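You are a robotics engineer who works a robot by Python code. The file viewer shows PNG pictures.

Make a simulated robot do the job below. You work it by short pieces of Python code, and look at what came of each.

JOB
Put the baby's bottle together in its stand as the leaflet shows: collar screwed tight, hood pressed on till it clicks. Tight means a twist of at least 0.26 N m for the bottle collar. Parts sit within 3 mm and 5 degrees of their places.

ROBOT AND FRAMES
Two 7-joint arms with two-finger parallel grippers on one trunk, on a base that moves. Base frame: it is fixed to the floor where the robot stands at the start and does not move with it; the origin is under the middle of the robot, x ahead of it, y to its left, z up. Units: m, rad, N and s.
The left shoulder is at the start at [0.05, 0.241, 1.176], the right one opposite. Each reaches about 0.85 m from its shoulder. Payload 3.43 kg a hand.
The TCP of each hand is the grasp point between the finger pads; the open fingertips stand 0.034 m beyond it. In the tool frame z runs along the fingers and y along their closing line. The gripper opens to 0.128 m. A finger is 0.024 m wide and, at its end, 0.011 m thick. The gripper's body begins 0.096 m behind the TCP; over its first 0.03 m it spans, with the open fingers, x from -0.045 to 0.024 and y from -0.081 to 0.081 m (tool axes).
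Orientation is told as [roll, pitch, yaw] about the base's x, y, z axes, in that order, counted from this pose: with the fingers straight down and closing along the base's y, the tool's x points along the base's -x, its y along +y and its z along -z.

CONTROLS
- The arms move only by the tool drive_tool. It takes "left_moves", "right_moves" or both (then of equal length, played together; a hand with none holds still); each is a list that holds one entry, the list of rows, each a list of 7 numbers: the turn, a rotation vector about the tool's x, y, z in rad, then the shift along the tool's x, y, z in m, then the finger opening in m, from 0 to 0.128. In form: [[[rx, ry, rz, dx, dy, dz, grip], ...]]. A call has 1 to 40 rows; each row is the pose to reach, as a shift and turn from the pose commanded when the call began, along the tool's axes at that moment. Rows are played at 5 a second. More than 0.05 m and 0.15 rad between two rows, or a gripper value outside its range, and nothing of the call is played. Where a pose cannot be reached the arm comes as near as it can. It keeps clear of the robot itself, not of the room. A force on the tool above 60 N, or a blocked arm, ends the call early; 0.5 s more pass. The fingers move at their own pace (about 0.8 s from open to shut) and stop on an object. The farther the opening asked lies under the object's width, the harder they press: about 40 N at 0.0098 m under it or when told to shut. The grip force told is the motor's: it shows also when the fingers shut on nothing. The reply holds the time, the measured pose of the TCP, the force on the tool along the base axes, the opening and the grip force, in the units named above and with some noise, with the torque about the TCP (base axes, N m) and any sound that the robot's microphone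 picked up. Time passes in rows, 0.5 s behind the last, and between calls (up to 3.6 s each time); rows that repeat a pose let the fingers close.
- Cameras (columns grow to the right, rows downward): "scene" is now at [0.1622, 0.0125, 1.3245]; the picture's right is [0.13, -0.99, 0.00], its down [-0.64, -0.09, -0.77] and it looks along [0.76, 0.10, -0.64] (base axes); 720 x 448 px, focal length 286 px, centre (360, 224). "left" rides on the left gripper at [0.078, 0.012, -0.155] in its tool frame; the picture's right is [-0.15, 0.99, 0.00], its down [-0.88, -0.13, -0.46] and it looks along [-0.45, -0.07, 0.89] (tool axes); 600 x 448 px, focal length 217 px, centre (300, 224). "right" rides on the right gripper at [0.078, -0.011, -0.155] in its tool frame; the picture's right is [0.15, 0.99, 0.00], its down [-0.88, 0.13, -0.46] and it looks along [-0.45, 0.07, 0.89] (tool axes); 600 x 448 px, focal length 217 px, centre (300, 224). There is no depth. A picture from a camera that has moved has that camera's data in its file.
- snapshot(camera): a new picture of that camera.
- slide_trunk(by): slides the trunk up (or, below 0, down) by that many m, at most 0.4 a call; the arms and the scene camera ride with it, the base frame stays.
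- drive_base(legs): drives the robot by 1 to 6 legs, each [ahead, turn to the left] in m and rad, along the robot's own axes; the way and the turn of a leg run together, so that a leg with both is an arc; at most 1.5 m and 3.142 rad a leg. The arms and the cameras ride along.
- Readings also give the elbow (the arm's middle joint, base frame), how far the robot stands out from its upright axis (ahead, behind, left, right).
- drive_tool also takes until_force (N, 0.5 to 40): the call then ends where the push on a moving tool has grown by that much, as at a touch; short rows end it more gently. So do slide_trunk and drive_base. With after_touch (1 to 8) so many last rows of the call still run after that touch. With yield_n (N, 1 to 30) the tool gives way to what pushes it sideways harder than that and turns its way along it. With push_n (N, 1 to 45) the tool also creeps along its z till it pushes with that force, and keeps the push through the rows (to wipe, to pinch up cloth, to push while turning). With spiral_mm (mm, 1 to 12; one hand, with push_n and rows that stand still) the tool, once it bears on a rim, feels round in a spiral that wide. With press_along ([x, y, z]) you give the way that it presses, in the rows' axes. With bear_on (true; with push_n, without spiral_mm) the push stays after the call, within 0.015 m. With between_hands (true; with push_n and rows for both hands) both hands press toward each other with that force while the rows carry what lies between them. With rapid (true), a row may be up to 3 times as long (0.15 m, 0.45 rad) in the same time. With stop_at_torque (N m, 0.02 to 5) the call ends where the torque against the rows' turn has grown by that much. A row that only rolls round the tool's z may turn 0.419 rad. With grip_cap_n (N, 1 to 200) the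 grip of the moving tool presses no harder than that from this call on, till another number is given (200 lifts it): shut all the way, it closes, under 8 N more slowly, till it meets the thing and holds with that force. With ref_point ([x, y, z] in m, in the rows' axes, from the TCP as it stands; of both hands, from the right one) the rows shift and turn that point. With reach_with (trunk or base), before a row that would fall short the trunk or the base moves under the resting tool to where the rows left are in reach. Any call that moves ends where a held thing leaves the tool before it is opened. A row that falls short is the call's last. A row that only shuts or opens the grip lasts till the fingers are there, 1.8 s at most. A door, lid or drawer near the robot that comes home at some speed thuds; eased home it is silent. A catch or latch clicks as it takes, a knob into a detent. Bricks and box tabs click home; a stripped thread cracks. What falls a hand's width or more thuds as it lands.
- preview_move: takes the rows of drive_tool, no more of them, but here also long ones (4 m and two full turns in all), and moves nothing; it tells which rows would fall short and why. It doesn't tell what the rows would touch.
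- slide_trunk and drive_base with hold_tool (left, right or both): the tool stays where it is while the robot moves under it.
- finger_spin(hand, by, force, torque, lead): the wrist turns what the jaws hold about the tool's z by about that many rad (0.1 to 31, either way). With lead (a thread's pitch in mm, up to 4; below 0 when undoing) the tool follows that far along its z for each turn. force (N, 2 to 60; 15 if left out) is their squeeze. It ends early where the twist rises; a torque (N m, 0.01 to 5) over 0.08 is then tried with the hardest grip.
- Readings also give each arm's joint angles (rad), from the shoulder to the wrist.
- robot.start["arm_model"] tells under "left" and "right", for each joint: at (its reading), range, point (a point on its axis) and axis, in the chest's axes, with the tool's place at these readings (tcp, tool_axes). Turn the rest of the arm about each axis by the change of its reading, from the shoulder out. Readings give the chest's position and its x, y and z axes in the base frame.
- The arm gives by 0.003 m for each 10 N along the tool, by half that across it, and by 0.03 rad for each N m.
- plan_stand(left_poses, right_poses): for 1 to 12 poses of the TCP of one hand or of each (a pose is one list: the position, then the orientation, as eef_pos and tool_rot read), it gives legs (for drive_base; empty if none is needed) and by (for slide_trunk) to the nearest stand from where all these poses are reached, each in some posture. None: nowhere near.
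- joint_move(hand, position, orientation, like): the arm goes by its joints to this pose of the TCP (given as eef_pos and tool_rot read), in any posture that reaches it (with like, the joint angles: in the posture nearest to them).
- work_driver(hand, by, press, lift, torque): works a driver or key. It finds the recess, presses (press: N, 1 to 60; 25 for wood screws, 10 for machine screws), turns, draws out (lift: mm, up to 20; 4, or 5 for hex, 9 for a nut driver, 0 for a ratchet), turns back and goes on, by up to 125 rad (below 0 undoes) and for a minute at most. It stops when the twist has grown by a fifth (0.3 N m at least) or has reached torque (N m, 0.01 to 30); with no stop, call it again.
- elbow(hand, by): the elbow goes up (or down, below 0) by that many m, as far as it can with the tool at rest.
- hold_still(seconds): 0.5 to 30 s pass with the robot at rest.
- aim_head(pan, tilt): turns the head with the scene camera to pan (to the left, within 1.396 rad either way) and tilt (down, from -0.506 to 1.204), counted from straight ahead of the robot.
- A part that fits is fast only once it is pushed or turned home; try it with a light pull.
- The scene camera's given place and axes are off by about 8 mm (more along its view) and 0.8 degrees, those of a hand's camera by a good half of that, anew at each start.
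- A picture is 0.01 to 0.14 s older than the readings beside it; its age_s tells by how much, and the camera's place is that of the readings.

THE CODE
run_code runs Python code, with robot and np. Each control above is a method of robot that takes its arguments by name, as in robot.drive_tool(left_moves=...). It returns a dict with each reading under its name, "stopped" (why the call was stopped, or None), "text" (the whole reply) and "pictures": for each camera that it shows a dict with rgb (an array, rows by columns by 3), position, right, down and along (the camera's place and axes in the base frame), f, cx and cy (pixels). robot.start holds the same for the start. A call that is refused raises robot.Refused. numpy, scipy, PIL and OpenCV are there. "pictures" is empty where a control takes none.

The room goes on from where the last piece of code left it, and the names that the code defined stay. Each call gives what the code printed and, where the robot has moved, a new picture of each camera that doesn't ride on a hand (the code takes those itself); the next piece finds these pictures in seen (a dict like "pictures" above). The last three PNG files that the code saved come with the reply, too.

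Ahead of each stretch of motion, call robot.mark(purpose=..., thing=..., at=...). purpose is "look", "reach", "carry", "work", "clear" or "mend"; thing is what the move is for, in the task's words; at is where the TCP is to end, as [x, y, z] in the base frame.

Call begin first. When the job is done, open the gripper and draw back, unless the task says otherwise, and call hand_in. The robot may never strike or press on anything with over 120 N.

Request:
begin()

```text
The code runs in /workdir/runs/start0.
time_s: 0.0
left_eef_pos: [0.4576, 0.2217, 1.1873]
left_tool_rot: [-0.001, 0.003, 0.001]
left_force: [0.5, 0.1, 0.2]
left_torque: [-0.02, -0.01, -0.03]
left_grip_width: 0.128
left_finger_force: 0.0
left_joint angles: [2.15, 0.691, -1.621, 1.485, -1.136, 1.92, -2.279]
left_elbow: [0.2615, 0.4209, 1.315]
right_eef_pos: [0.2954, -0.0786, 1.1321]
right_tool_rot: [0.0, 0.001, -0.003]
right_force: [0.0, -0.1, 0.3]
right_torque: [0.0, 0.0, 0.04]
right_grip_width: 0.128
right_finger_force: 0.1
right_joint angles: [1.728, 0.393, -1.035, 2.053, -1.131, 2.011, -1.34]
right_elbow: [0.3396, -0.3461, 1.232]
trunk travel left (down, up): [-0.347, 0.054]
robot x, y, heading: [-0.0015, 0.0006, -0.001]
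stands out: [0.505, 0.28, 0.487, 0.41]
chest position: [0.0006, 0.0004, 1.1769]
chest axes: [[1.0, 0.0, 0.0], [0.0, 1.0, 0.0], [0.0, 0.0, 1.0]]
head pan, tilt: [0.134, 0.698]
at 0 s; pictures: scene
```

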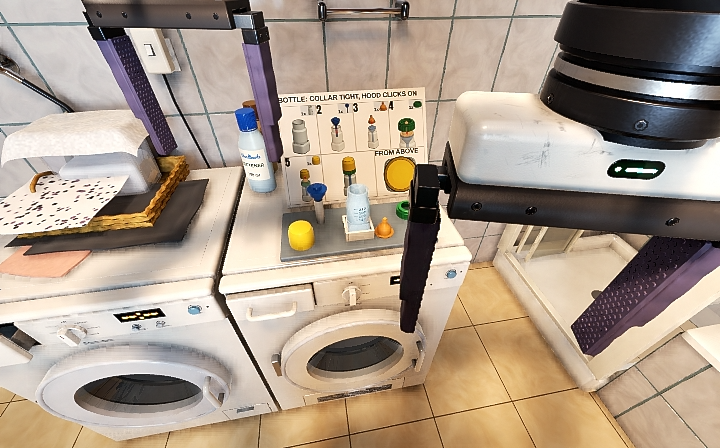

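```python
from PIL import Image
import cv2
print(robot.start.keys())
def save(p,name,box=None,s=1):
    im=Image.fromarray(p['rgb'])
    if box: im=im.crop(box)
    im=im.resize((int(im.width*s),int(im.height*s)),Image.LANCZOS)
    im.save(name)
S=robot.snapshot(camera='scene'); print(S.keys())
S0=S['pictures']['scene']
print({k:v for k,v in S0.items() if k!='rgb'})
L0=robot.snapshot(camera='left')['pictures']['left']
R0=robot.snapshot(camera='right')['pictures']['right']
save(S0,'a.png',(260,80,460,280),5)
save(L0,'b.png',None,2);save(R0,'c.png',None,2)
print(robot.start['arm_model'])
```

```text
dict_keys(['stopped', 'text', 'time_s', 'left_eef_pos', 'left_tool_rot', 'left_force', 'left_torque', 'left_grip_width', 'left_finger_force', 'left_joint angles', 'left_elbow', 'right_eef_pos', 'right_tool_rot', 'right_force', 'right_torque', 'right_grip_width', 'right_finger_force', 'right_joint angles', 'right_elbow', 'trunk travel left (down, up)', 'robot x, y, heading', 'stands out', 'chest position', 'chest axes', 'head pan, tilt', 'pictures', 'arm_model'])
dict_keys(['stopped', 'text', 'taken', 'pictures'])
{'position': array([0.1622, 0.0125, 1.3245]), 'right': array([ 0.1345, -0.9909,  0.    ]), 'down': array([-0.6366, -0.0864, -0.7663]), 'along': array([ 0.7594,  0.103 , -0.6424]), 'f': 285.6, 'cx': 360.0, 'cy': 224.0, 'age_s': 0.05}
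{'left': {'at': [2.15112, 0.69045, -1.62071, 1.48562, -1.13656, 1.91934, -2.27957], 'range': [[-1.15192, 2.96706], [-0.40143, 2.56563], [-2.56563, 2.56563], [0.03491, 2.51327], [-2.86234, 2.86234], [-2.00713, 2.00713], [-3.00197, 3.00197]], 'point': [[0.05, 0.1767, 0.0], [0.05, 0.2411, 0.0], [0.11, 0.3004, 0.0393], [0.2611, 0.4232, 0.1372], [0.3317, 0.3688, 0.1779], [0.4566, 0.2233, 0.2476], [0.4566, 0.2233, 0.1926]], 'axis': [[0.0, -1.0, 0.0], [-0.5482, 0.0, 0.8363], [-0.6447, -0.6369, -0.4227], [0.5209, 0.0385, -0.8527], [-0.6122, 0.713, -0.3418], [0.7588, 0.6514, -0.0004], [0.0001, 0.0005, 1.0]], 'slides': [False, False, False, False, False, False, False], 'tcp': [0.4566, 0.2232, 0.0116], 'tool_axes': [[-1.0, -0.0006, 0.0001], [-0.0006, 1.0, -0.0004], [-0.0001, -0.0005, -1.0]]}, 'right': {'at': [1.72788, 0.3927, -1.03411, 2.05198, -1.1308, 2.00992, -1.34076], 'range': [[-1.15192, 2.96706], [-0.40143, 2.56563], [-2.56563, 2.56563], [0.03491, 2.51327], [-2.86234, 2.86234], [-2.00713, 2.00713], [-3.00197, 3.00197]], 'point': [[0.05, -0.1768, 0.0], [0.05, -0.2412, 0.0], [0.1349, -0.2767, 0.0134], [0.3378, -0.3439, 0.0559], [0.3365, -0.2588, 0.1046], [0.2947, -0.079, 0.1915], [0.2947, -0.079, 0.1365]], 'axis': [[0.0, -1.0, 0.0], [0.1564, 0.0, -0.9877], [0.9125, -0.3826, 0.1445], [-0.3276, -0.4724, 0.8182], [-0.2052, 0.881, 0.4264], [-0.974, -0.2267, -0.0004], [0.0, 0.0014, -1.0]], 'slides': [False, False, False, False, False, False, False], 'tcp': [0.2947, -0.0787, -0.0445], 'tool_axes': [[-1.0, 0.0013, 0.0], [0.0013, 1.0, 0.0014], [0.0, 0.0014, -1.0]]}}
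at 0 s; pictures: a.png, b.png, c.png
```

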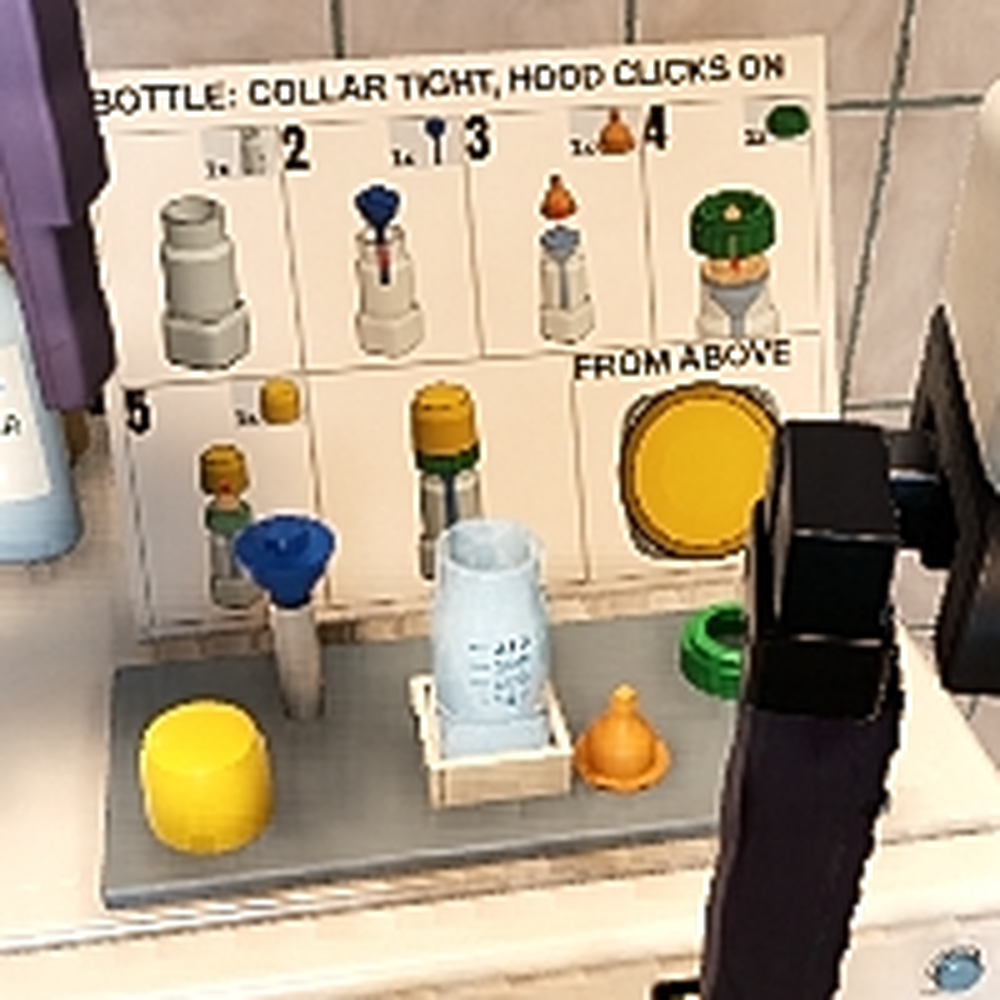

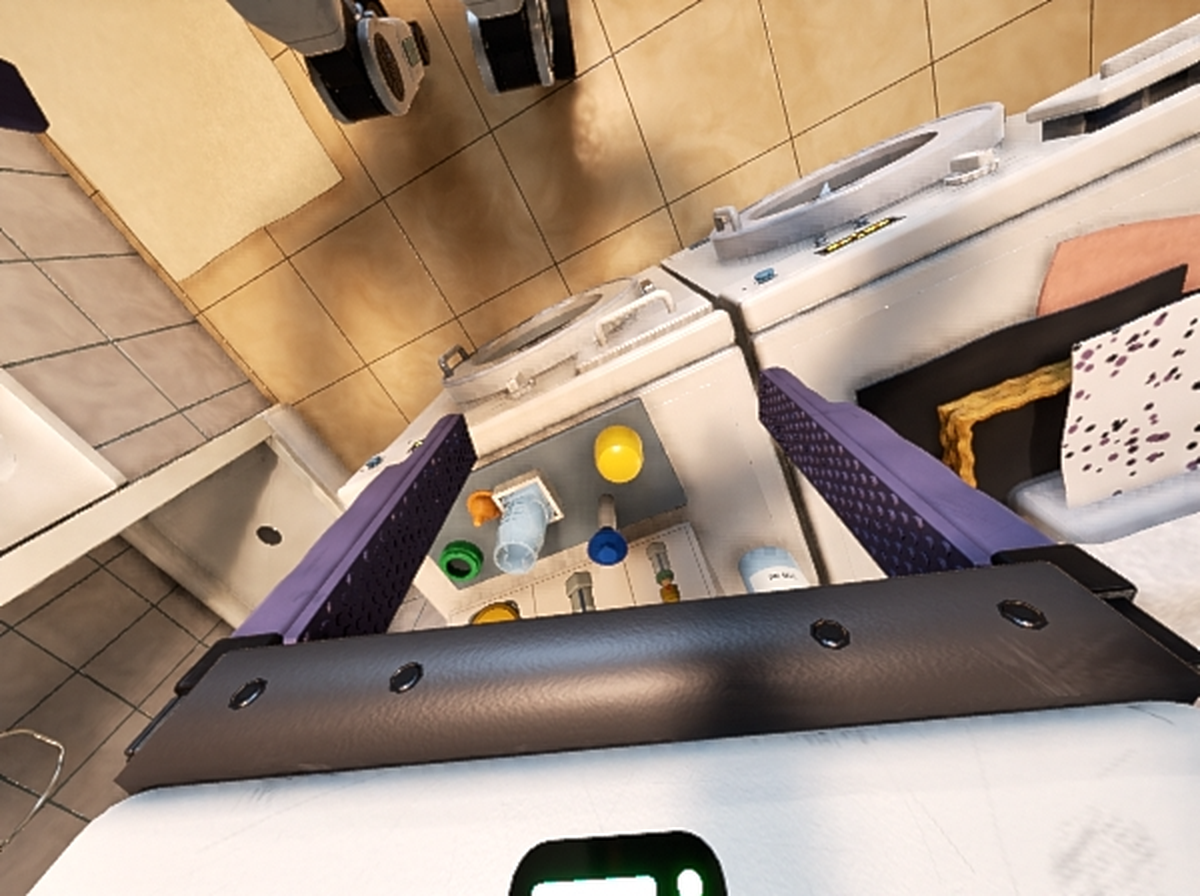

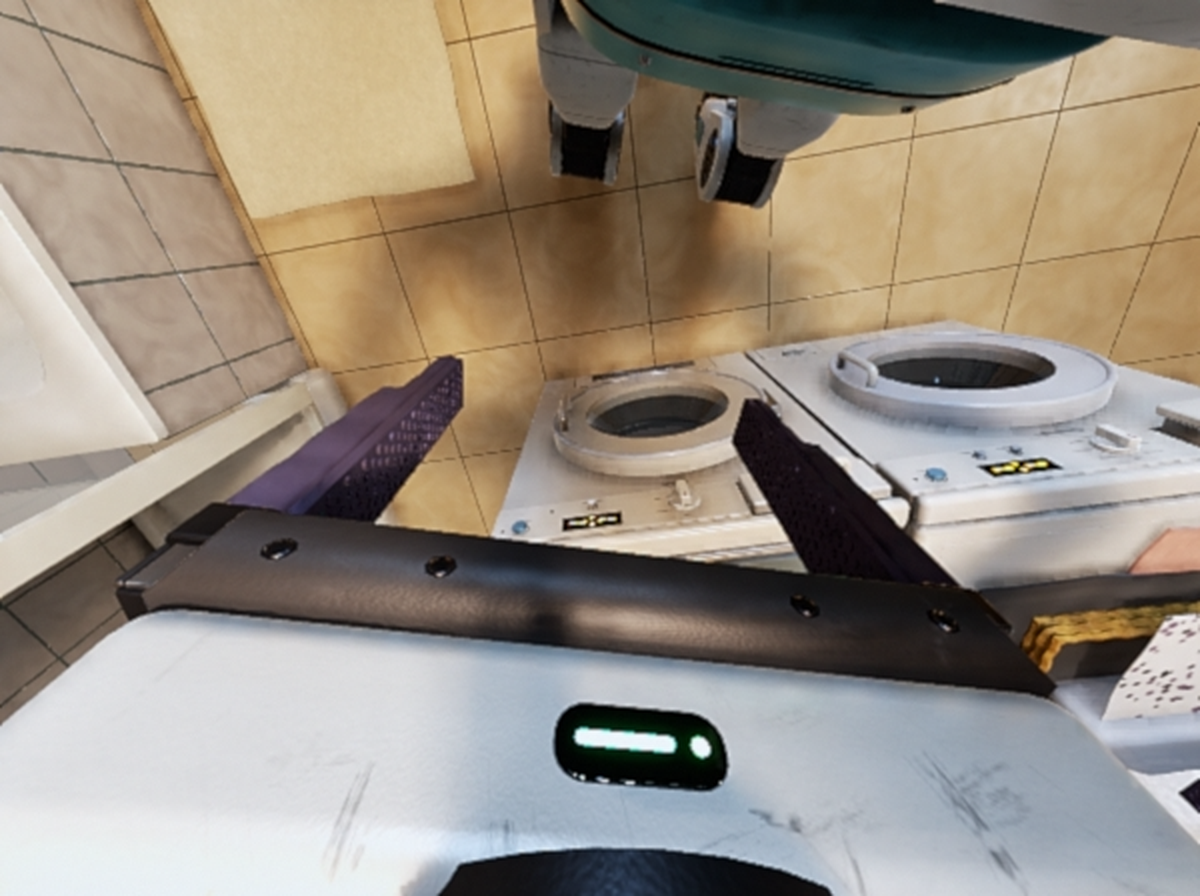

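```python
def snap(cam,n=1):
    ps=[robot.snapshot(camera=cam)['pictures'][cam] for _ in range(n)]
    p=dict(ps[-1]); p['rgb']=np.clip(np.mean([q['rgb'].astype(float) for q in ps],0)+.5,0,255).astype(np.uint8)
    for k in ('position','right','down','along'): p[k]=np.mean([q[k] for q in ps],0)
    return p
def ray(p,u,v):
    d=np.array(p['along'])+(u-p['cx'])/p['f']*np.array(p['right'])+(v-p['cy'])/p['f']*np.array(p['down'])
    return np.array(p['position']),d/np.linalg.norm(d)
def tri(*obs):
    A=np.zeros((3,3));b=np.zeros(3);rs=[]
    for p,u,v in obs:
        o,d=ray(p,u,v);M=np.eye(3)-np.outer(d,d);A+=M;b+=M@o;rs.append((o,M))
    x=np.linalg.solve(A,b)
    return x,[round(float(np.linalg.norm(M@(x-o))),4) for o,M in rs]
def onz(p,u,v,z):
    o,d=ray(p,u,v);return o+d*(z-o[2])/d[2]
def proj(p,X):
    X=np.asarray(X,float)-p['position'];z=X@p['along']
    return np.stack([p['cx']+p['f']*(X@p['right'])/z,p['cy']+p['f']*(X@p['down'])/z],-1)
np.set_printoptions(precision=4,suppress=True)
S0=snap('scene',6);L0=snap('left',6)
save(S0,'a.png',(270,85,430,215),8)
save(S0,'b.png',(270,170,430,270),8)
save(L0,'c.png',(210,190,370,320),8)
print({k:v for k,v in L0.items() if k!='rgb'})
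```

```text
{'position': array([0.3777, 0.2338, 1.3429]), 'right': array([ 0.1458,  0.9893, -0.0007]), 'down': array([ 0.8808, -0.1295,  0.4554]), 'along': array([ 0.4505, -0.067 , -0.8902]), 'f': 217.2, 'cx': 300.0, 'cy': 224.0, 'age_s': 0.024}
at 0 s; pictures: a.png, b.png, c.png
```

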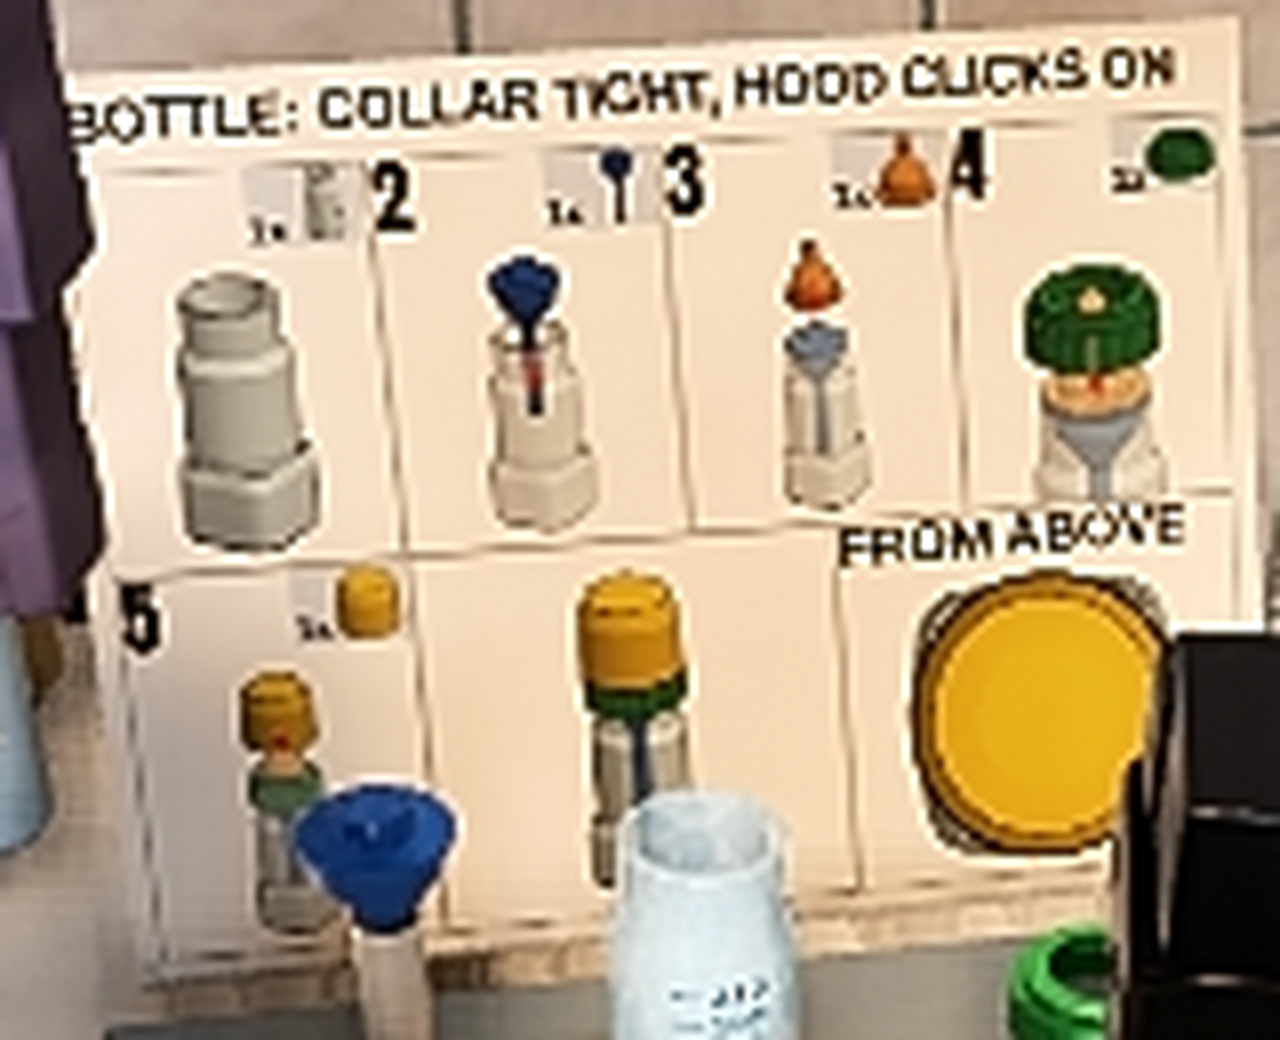

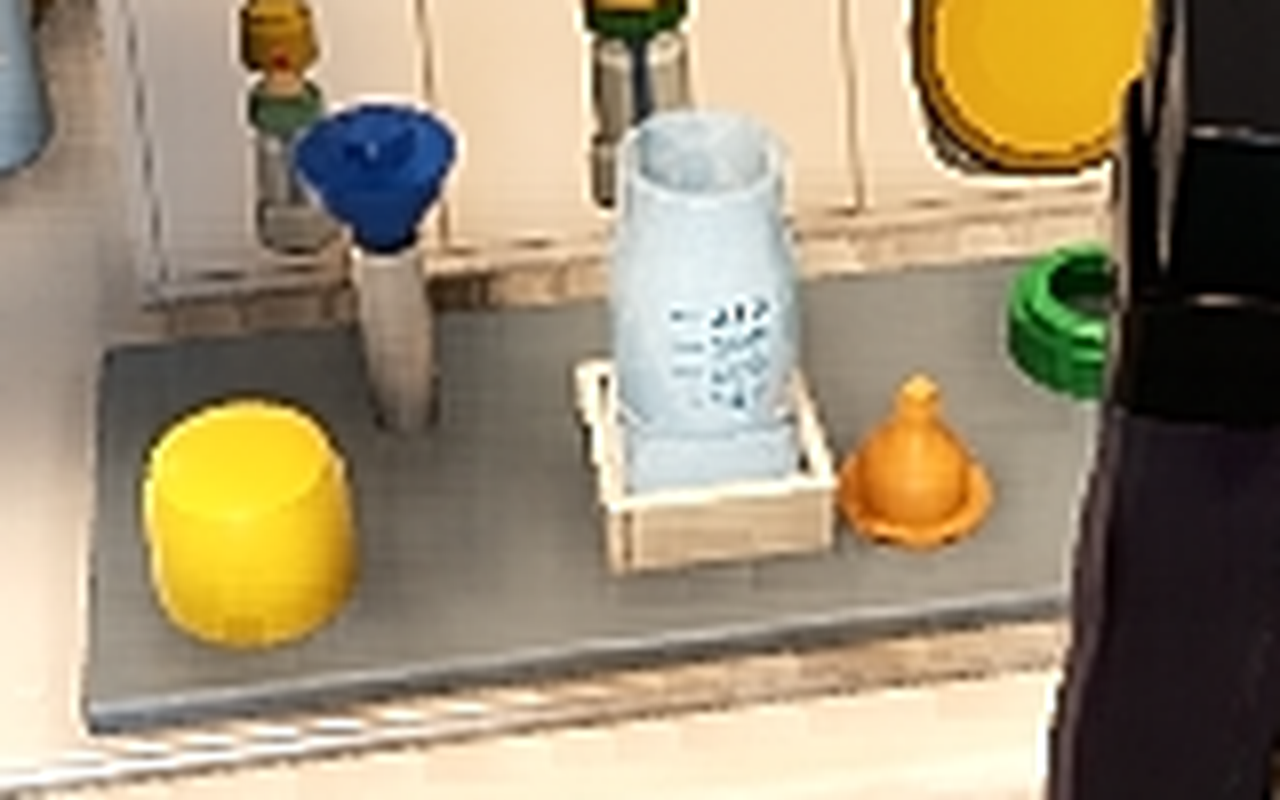

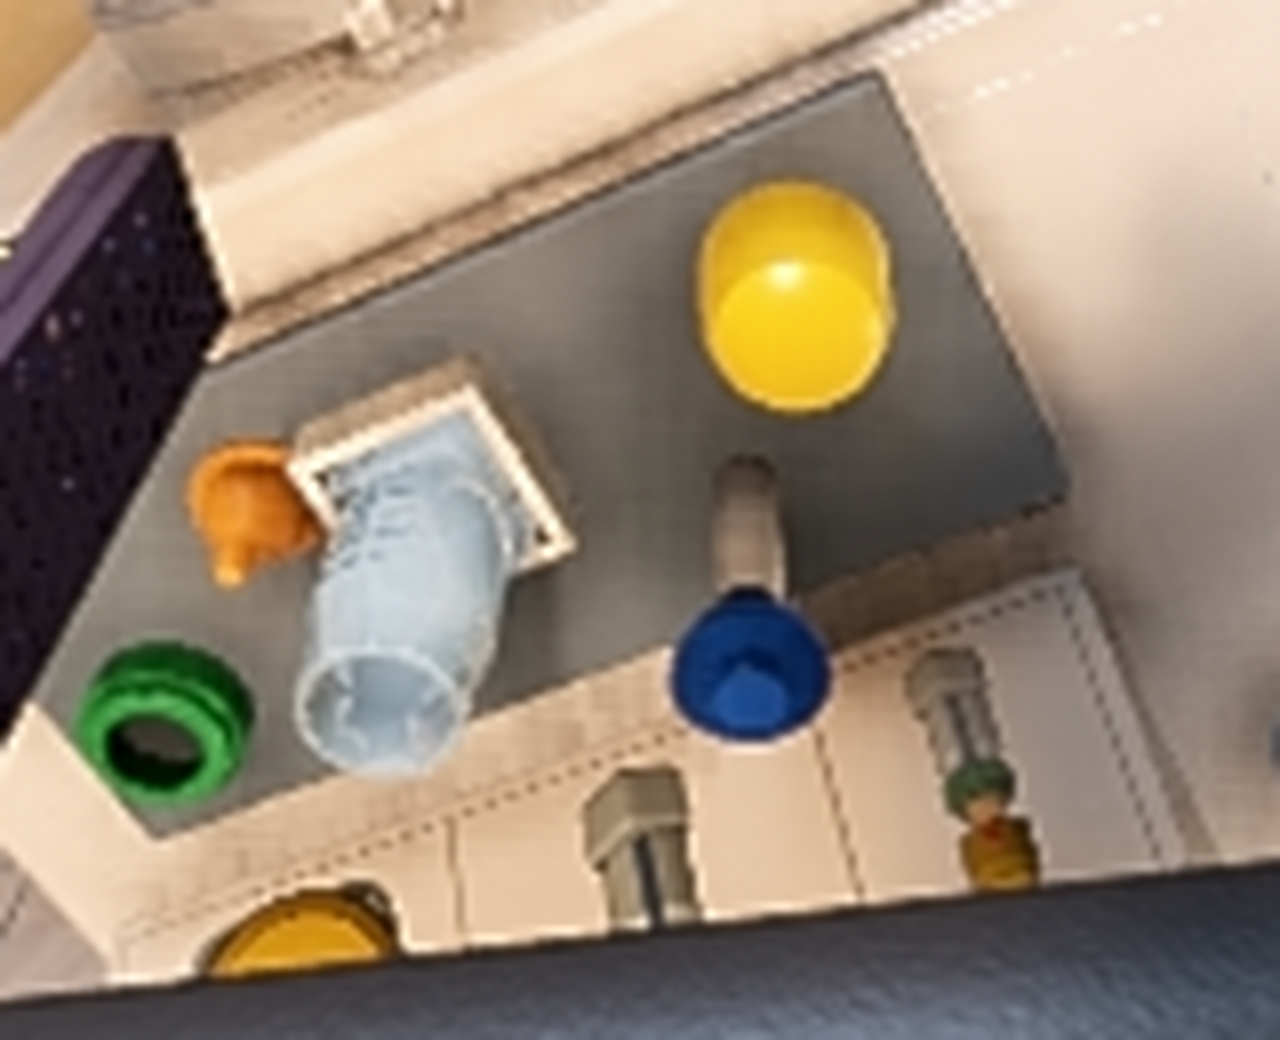

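```python
def s(x,y): return (S0,270+x/8,170+y/8)
def l(x,y): return (L0,210+x/8,190+y/8)
pts={'bottle top':(s(703,155),l(382,710)),'hood top':(s(241,457),l(800,335)),'teat tip':(s(920,382),l(230,575)),
'vent flange':(s(376,150),l(751,672)),'tray FL':(s(88,708),l(878,72)),'tray BL':(s(105,347),l(1068,495)),
'stand FL':(s(610,505),l(472,385)),'stand FR':(s(838,482),l(287,465)),'stand BL':(s(577,367),l(578,547)),'collar':(s(1088,285),l(152,748))}
for k,v in pts.items(): print(k,*tri(*v))
```

```text
bottle top [0.6884 0.0914 0.9743] [0.0043, 0.0043]
hood top [0.6298 0.2172 0.8997] [0.0049, 0.0049]
teat tip [0.6909 0.0276 0.8984] [0.0047, 0.0047]
vent flange [0.7061 0.1914 0.9557] [0.005, 0.005]
tray FL [0.569  0.2495 0.8559] [0.0054, 0.0054]
tray BL [0.7274 0.2984 0.8567] [0.0037, 0.0037]
stand FL [0.6433 0.1136 0.8813] [0.0051, 0.0051]
stand FR [0.6644 0.0489 0.8796] [0.0047, 0.0047]
stand BL [0.71   0.135  0.8783] [0.0043, 0.0043]
collar [ 0.7656 -0.0234  0.8859] [0.0031, 0.0031]
at 0 s; pictures: none, as the robot has not moved
```

```python
R0=snap('right',4)
print('wheels',onz(R0,585/2,180/2,0.1),onz(R0,738/2,205/2,0.1))
print('wheel tri',tri((R0,738/2,205/2),(L0,520/2,90/2)),tri((R0,585/2,180/2),(L0,360/2,120/2)))
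print('machine bottom',onz(R0,545/2,381/2,0.0),onz(R0,745/2,352/2,0.0))
print('knob',tri((S0,352,296),(R0,684/2,492/2),(L0,518/2,385/2)))
print('door handle',tri((S0,420,355),(R0,562/2,412/2),(L0,448/2,355/2)))
print('blue btn',tri((S0,451,273.5),(R0,520/2,527/2),(L0,374/2,462/2)))
print('blue btn2',tri((S0,194,310),(R0,936/2,475/2),(L0,765/2,275/2)))
print('leaflet BL',tri(s(145,303),l(1080,568)))
Y=0.30
r=robot.plan_stand(left_poses=[[0.706,0.191,0.97,0,0,Y],[0.688,0.091,1.12,0,0,Y],[0.63,0.217,0.9,0,0,Y]],right_poses=[[0.69,0.028,0.9,0,0,Y+1.57],[0.766,-0.023,0.89,0,0,Y],[0.688,0.091,1.0,0,0,Y],[0.688,0.091,1.08,0,0,Y+1.57]])
print(r)
```

```text
wheels [ 0.1287 -0.1375  0.1   ] [0.1262 0.2309 0.1   ]
wheel tri (array([0.1579, 0.1349, 0.4456]), [0.0058, 0.0058]) (array([ 0.1635, -0.1256,  0.4765]), [0.0074, 0.0074])
machine bottom [ 0.6647 -0.1951  0.    ] [0.4879 0.3896 0.    ]
knob (array([0.5601, 0.0867, 0.7472]), [0.0109, 0.0123, 0.0017])
door handle (array([ 0.5682, -0.1107,  0.4776]), [0.0147, 0.0108, 0.0081])
blue btn (array([ 0.6391, -0.1482,  0.7734]), [0.0112, 0.0119, 0.0011])
blue btn2 (array([0.4629, 0.4243, 0.7689]), [0.0094, 0.0082, 0.0033])
leaflet BL (array([0.7709, 0.3025, 0.8416]), [0.0045, 0.0045])
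{'stopped': None, 'text': 'legs: [[0.0, 0.321], [0.2372, 0.0], [0.0, -0.321]]\nby: 0.0', 'legs': [[0.0, 0.321], [0.2372, 0.0], [0.0, -0.321]], 'by': 0.0, 'pictures': {}}
at 0 s; pictures: scene
```

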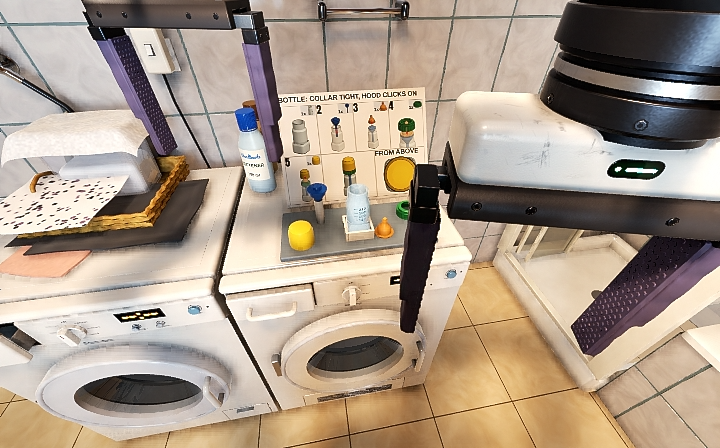

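```python
robot.mark(purpose='reach',thing="baby's bottle parts",at=[0.517,0.086,1.132])
r=robot.drive_base(legs=[[0.22,0.38]])
print(r['text'])
S1=snap('scene',6);L1=snap('left',6);R1=snap('right',6)
for i in range(3): print(robot.snapshot(camera='right')['pictures']['right']['position'])
save(S1,'a.png',None,2);save(L1,'b.png',None,2);save(R1,'c.png',None,2)
```

```text
time_s: 2.0
left_eef_pos: [0.5574, 0.4172, 1.1871]
left_tool_rot: [0.0, 0.0, 0.379]
left_force: [0.3, -0.7, -0.4]
left_torque: [0.0, 0.01, 0.0]
left_grip_width: 0.128
left_finger_force: 0.0
left_joint angles: [2.15, 0.691, -1.62, 1.487, -1.136, 1.918, -2.278]
left_elbow: [0.301, 0.5307, 1.3131]
right_eef_pos: [0.518, 0.0776, 1.1324]
right_tool_rot: [0.002, 0.0, 0.377]
right_force: [0.0, -0.1, 0.8]
right_torque: [0.0, -0.01, 0.03]
right_grip_width: 0.128
right_finger_force: 0.0
right_joint angles: [1.728, 0.393, -1.033, 2.051, -1.131, 2.011, -1.342]
right_elbow: [0.6555, -0.1565, 1.2356]
trunk travel left (down, up): [-0.347, 0.054]
robot x, y, heading: [0.2153, 0.0402, 0.377]
stands out: [0.505, 0.28, 0.487, 0.41]
chest position: [0.2148, 0.0414, 1.176]
chest axes: [[0.9295, 0.3688, -0.0004], [-0.3688, 0.9295, -0.0001], [0.0003, 0.0003, 1.0]]
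head pan, tilt: [0.134, 0.698]
[0.4498 0.0374 1.2877]
[0.4498 0.0374 1.2877]
[0.4498 0.0374 1.2877]
at 2 s; pictures: scene, a.png, b.png, c.png
```

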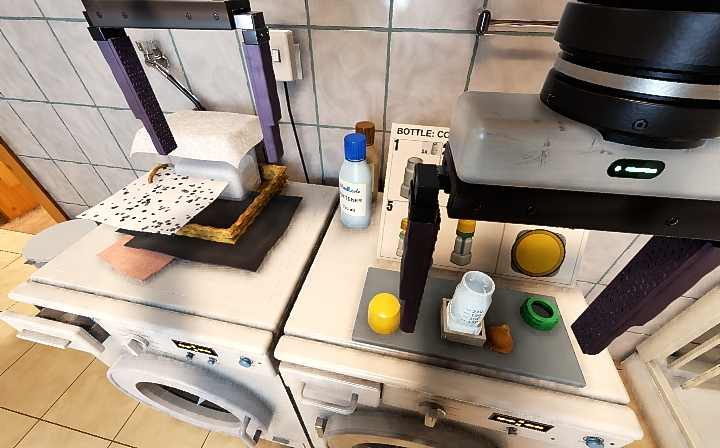

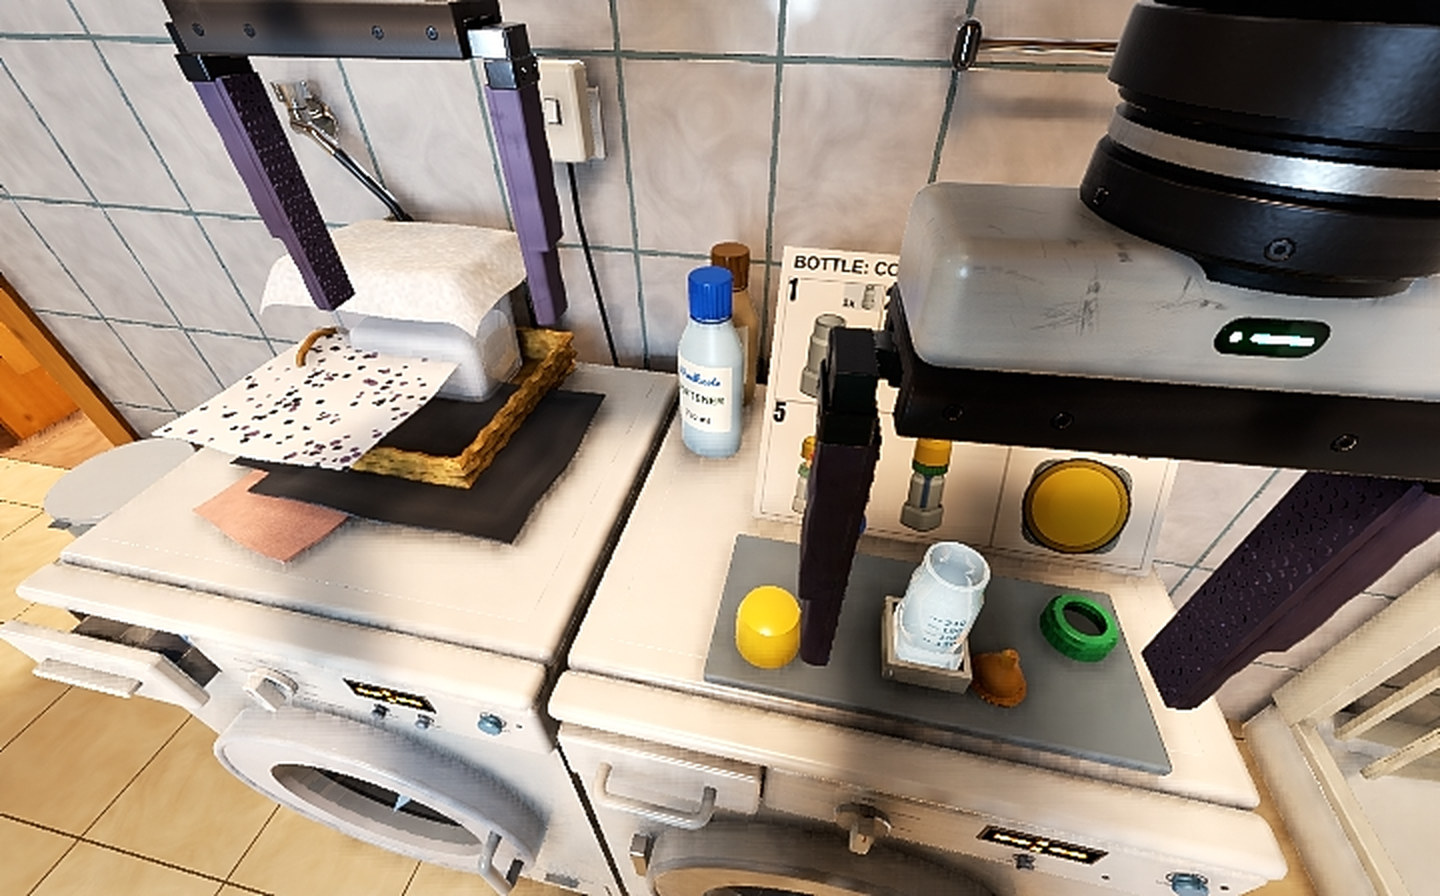

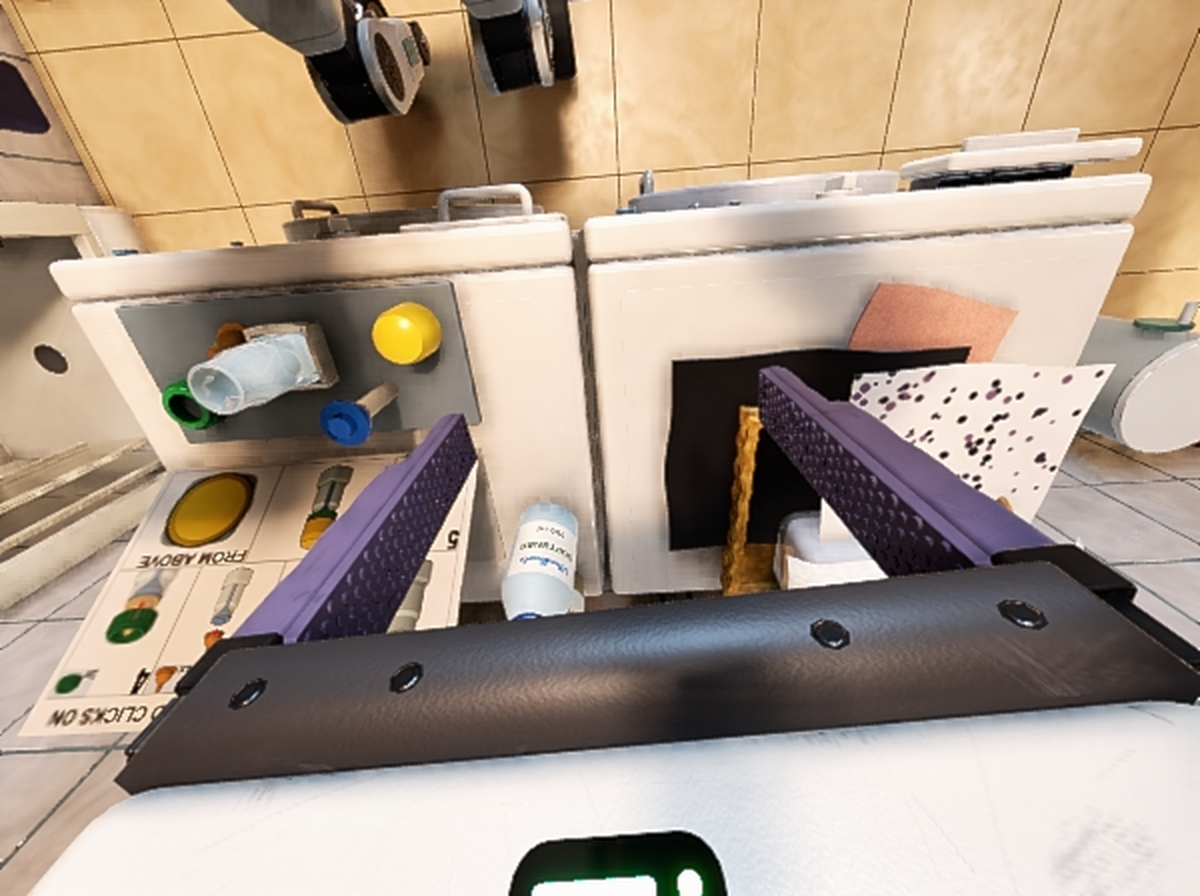

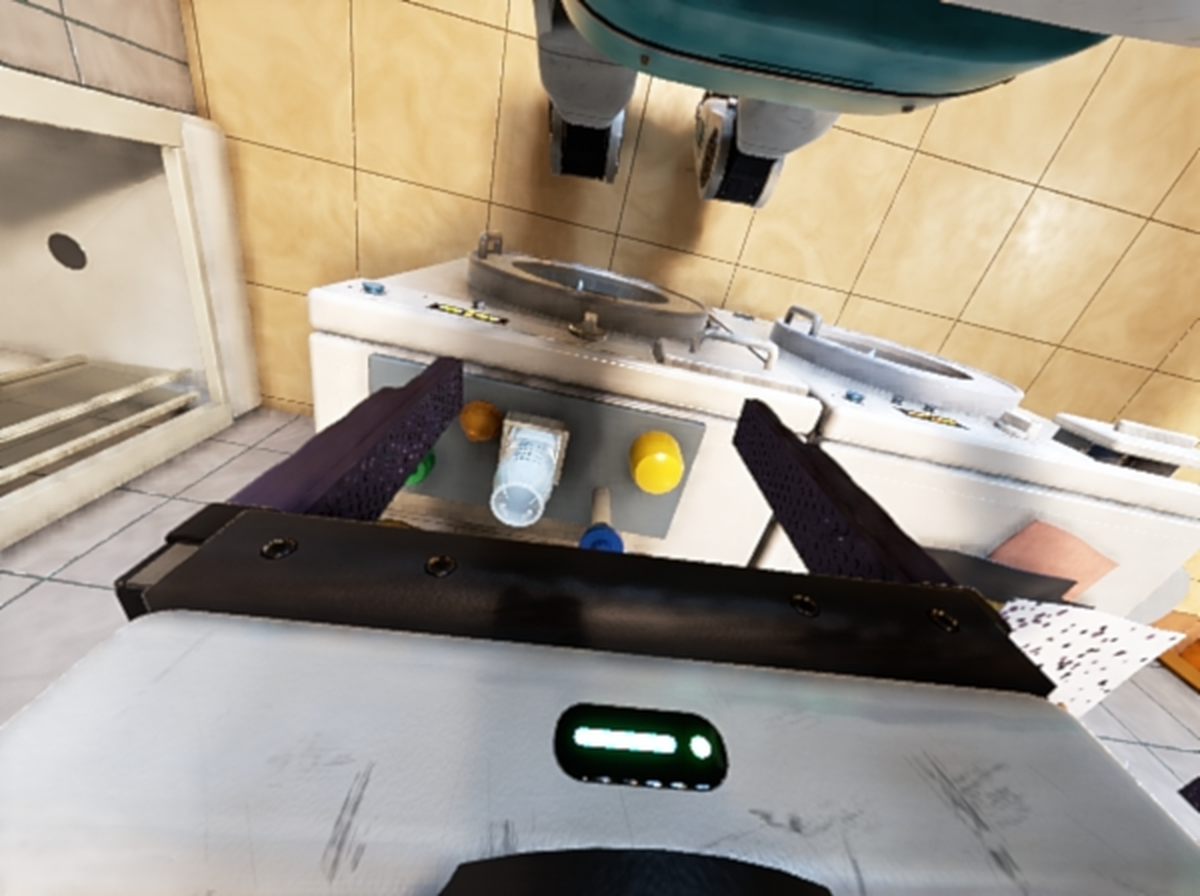

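```python
save(S1,'a.png',(345,255,595,395),6)
save(L1,'b.png',(50,130,250,240),7)
save(R1,'c.png',(175,165,365,285),7)
```

```text
at 2 s; pictures: a.png, b.png, c.png
```

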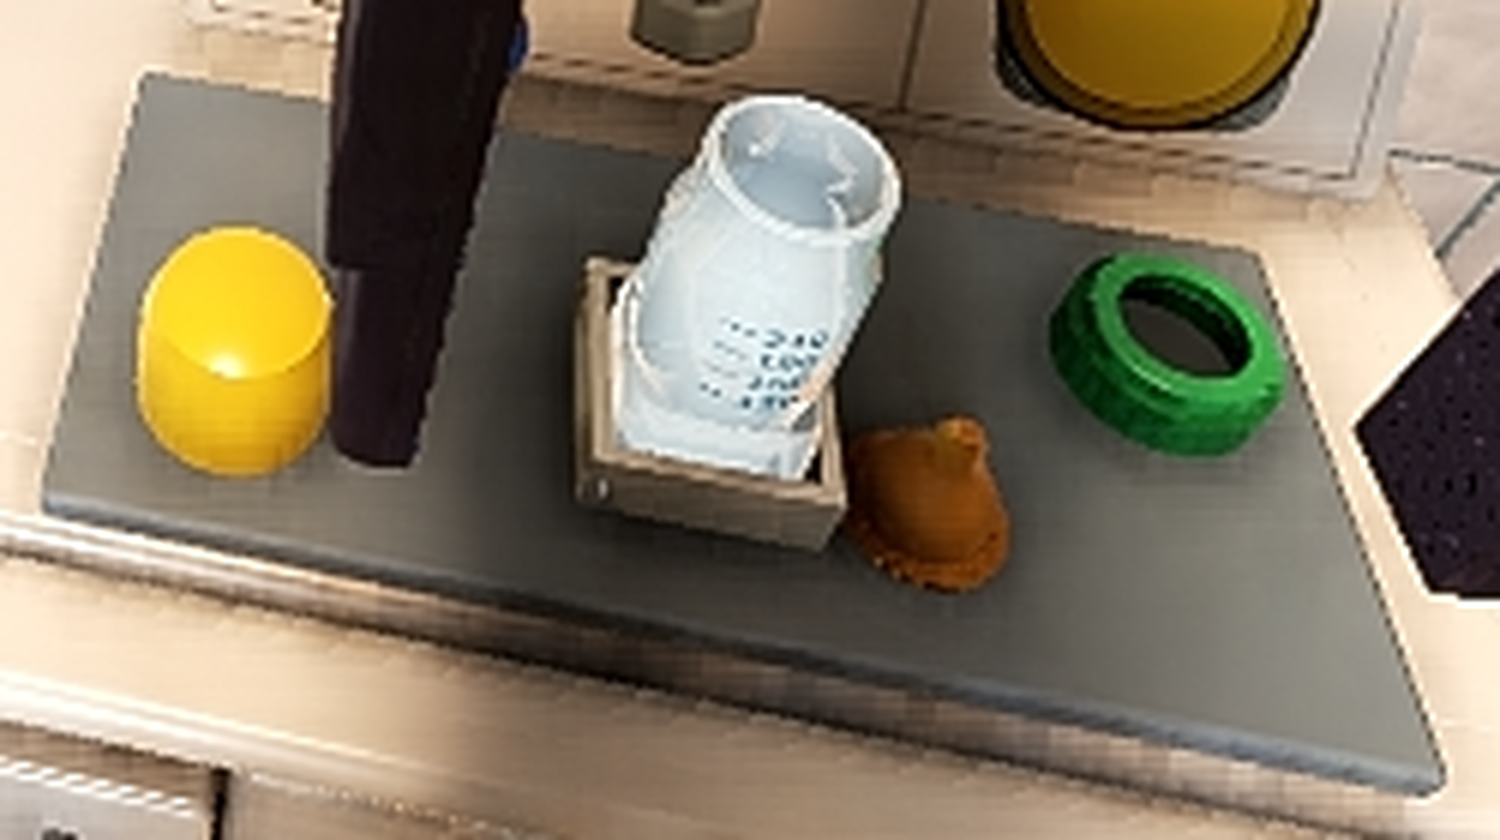

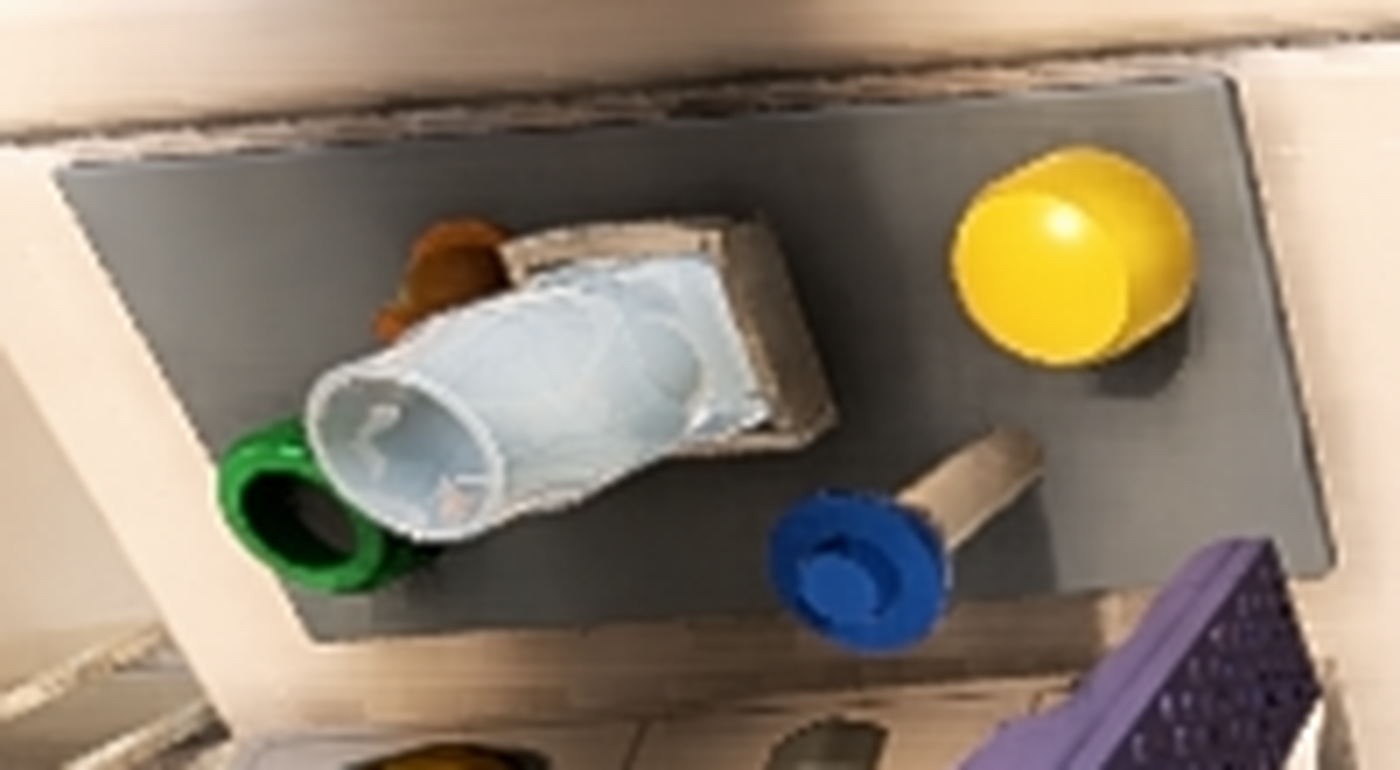

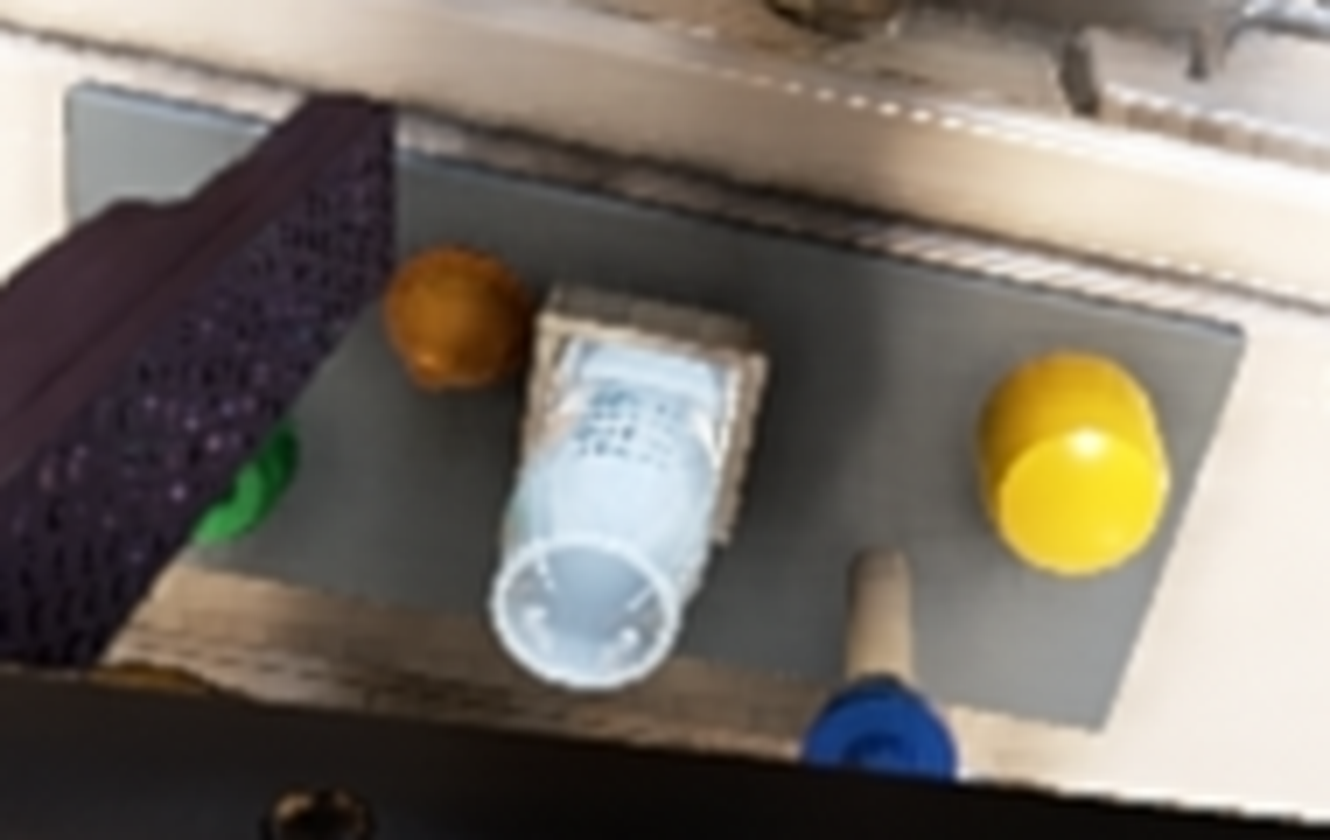

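```python
from scipy.spatial.transform import Rotation as Rot
from scipy.optimize import least_squares
from scipy.ndimage import map_coordinates
def RM(p): return np.stack([p['right'],p['down'],p['along']],1)
for a,b in((S0,R0),(S1,R1),(S0,L0),(S1,L1)): print(RM(a).T@(b['position']-a['position']),Rot.from_matrix(RM(a).T@RM(b)).as_rotvec())
V={'S0':S0,'L0':L0,'R0':R0,'S1':S1,'L1':L1,'R1':R1}
P=[] # (name,view,u,v,sigma)
def add(view,x0,y0,sc,d,sg=0.6):
    for k,(x,y) in d.items(): P.append((k,view,x0+x/sc,y0+y/sc,sg))
add('S0',270,170,8,dict(bt=(703,155),hood=(241,457),tip=(920,382),vf=(376,150),tFL=(86,708),tBL=(105,347),sFL=(610,505),sFR=(838,482),sBL=(577,367),lBL=(145,303)))
add('L0',210,190,8,dict(bt=(382,710),hood=(800,335),tip=(230,575),vf=(751,672),tFL=(878,72),tBL=(1068,495),sFL=(472,385),sFR=(287,465),sBL=(578,547),col=(152,748),tBR=(158,840),lBL=(1080,568)))
add('S1',345,255,6,dict(bt=(802,168),hood=(238,301),tip=(964,432),tFL=(42,495),tBL=(143,72),tBR=(1258,252),tFR=(1450,778),sFL=(588,460),sFR=(848,505),sBL=(588,258),col=(1183,327)))
add('L1',50,130,7,dict(bt=(405,451),hood=(1040,278),vf=(862,570),tFL=(1225,75),tBL=(1328,575),tBR=(315,643),tFR=(53,168),sFL=(720,228),sFR=(500,243),sBL=(797,447),col=(298,518),knob=(838,587)))
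add('R1',175,165,7,dict(bt=(586,611),hood=(1079,503),tip=(433,378),tFL=(1245,335),tBL=(1100,732),tFR=(68,88),sFL=(768,358),sFR=(538,315)))
add('S0',0,0,1,dict(b1=(451,273.5),b2=(194,310)),1.0)
add('R0',0,0,2,dict(b1=(520,527),b2=(936,475)),1.0)
add('L0',0,0,2,dict(b1=(374,462),b2=(765,275),drain=(268,536)),1.0)
add('S1',0,0,2,dict(b1=(1192,883),b2=(490,724)),1.0)
add('R1',0,0,2,dict(b1=(373,288),b2=(854,397),drain=(67,251)),1.0)
add('L1',0,0,2,dict(drain=(50,358)),1.0)
CAL={c:np.zeros(6) for c in 'SLR'}
def cor(view,cal=None):
    cal=CAL if cal is None else cal
    p=V[view];c=cal[view[0]];R=RM(p);R2=R@Rot.from_rotvec(c[:3]).as_matrix()
    q=dict(p);q['position']=p['position']+R@c[3:];q['right'],q['down'],q['along']=R2.T
    return q
PRI={'S':np.array([.01]*3+[.006,.006,.01]),'L':np.array([.006]*3+[.0035,.0035,.006]),'R':np.array([.006]*3+[.0035,.0035,.006])}
X={}
def ba():
    names=sorted({o[0] for o in P})
    for n in names:
        if n not in X:
            ob=[(cor(o[1]),o[2],o[3]) for o in P if o[0]==n]
            if len(ob)>1: X[n]=tri(*ob)[0]
    names=[n for n in names if n in X]
    def un(x): return {c:x[6*i:6*i+6] for i,c in enumerate('SLR')},{n:x[18+3*i:21+3*i] for i,n in enumerate(names)}
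    def f(x):
        cal,XX=un(x);cv={v:cor(v,cal) for v in V};r=[cal[c]/PRI[c] for c in 'SLR']
        for n,v,u,w,sg in P:
            if n in XX: r.append((proj(cv[v],XX[n])-[u,w])/sg)
        r.append(np.array([XX[k][2]-XX['tFL'][2] for k in('tFR','tBL','tBR')])/.0005)
        return np.concatenate(r)
    o=least_squares(f,np.concatenate([CAL[c] for c in 'SLR']+[X[n] for n in names]),loss='soft_l1',f_scale=2,x_scale=.005)
    cal,XX=un(o.x);CAL.update(cal);X.update(XX);print('rms',np.sqrt(np.mean(o.fun**2)))
ba();print(CAL)
for k in X: print(k,X[k])
```

```text
[0.1096 0.0018 0.0542] [-0.0121  0.6217  3.0718]
[0.1092 0.0026 0.054 ] [-0.0128  0.6237  3.0722]
[-0.1903 -0.1704  0.1746] [-0.2576 -0.5788 -2.8529]
[-0.1922 -0.1706  0.176 ] [-0.2555 -0.5789 -2.8527]
rms 0.4679486142843698
{'S': array([-0.0135,  0.0057,  0.0005, -0.0034,  0.0048,  0.0017]), 'L': array([ 0.0031, -0.0035,  0.    , -0.0026, -0.0004,  0.0044]), 'R': array([-0.0057, -0.0033, -0.0021,  0.0005,  0.0051, -0.003 ])}
b1 [ 0.6384 -0.1511  0.7721]
b2 [0.4615 0.4204 0.7677]
bt [0.689  0.0877 0.9625]
col [ 0.7777 -0.0348  0.8618]
drain [ 1.1937 -1.119   0.07  ]
hood [0.6315 0.2154 0.884 ]
lBL [0.7789 0.3029 0.8193]
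sBL [0.7123 0.1312 0.863 ]
sFL [0.6452 0.111  0.8644]
sFR [0.6669 0.0441 0.8636]
tBL [0.7331 0.299  0.8356]
tBR [ 0.8457 -0.0628  0.8355]
tFL [0.5719 0.2492 0.8356]
tFR [ 0.685  -0.1124  0.8356]
tip [0.6906 0.0237 0.8853]
vf [0.7104 0.1896 0.9395]
at 2 s; pictures: none, as the robot has not moved
```

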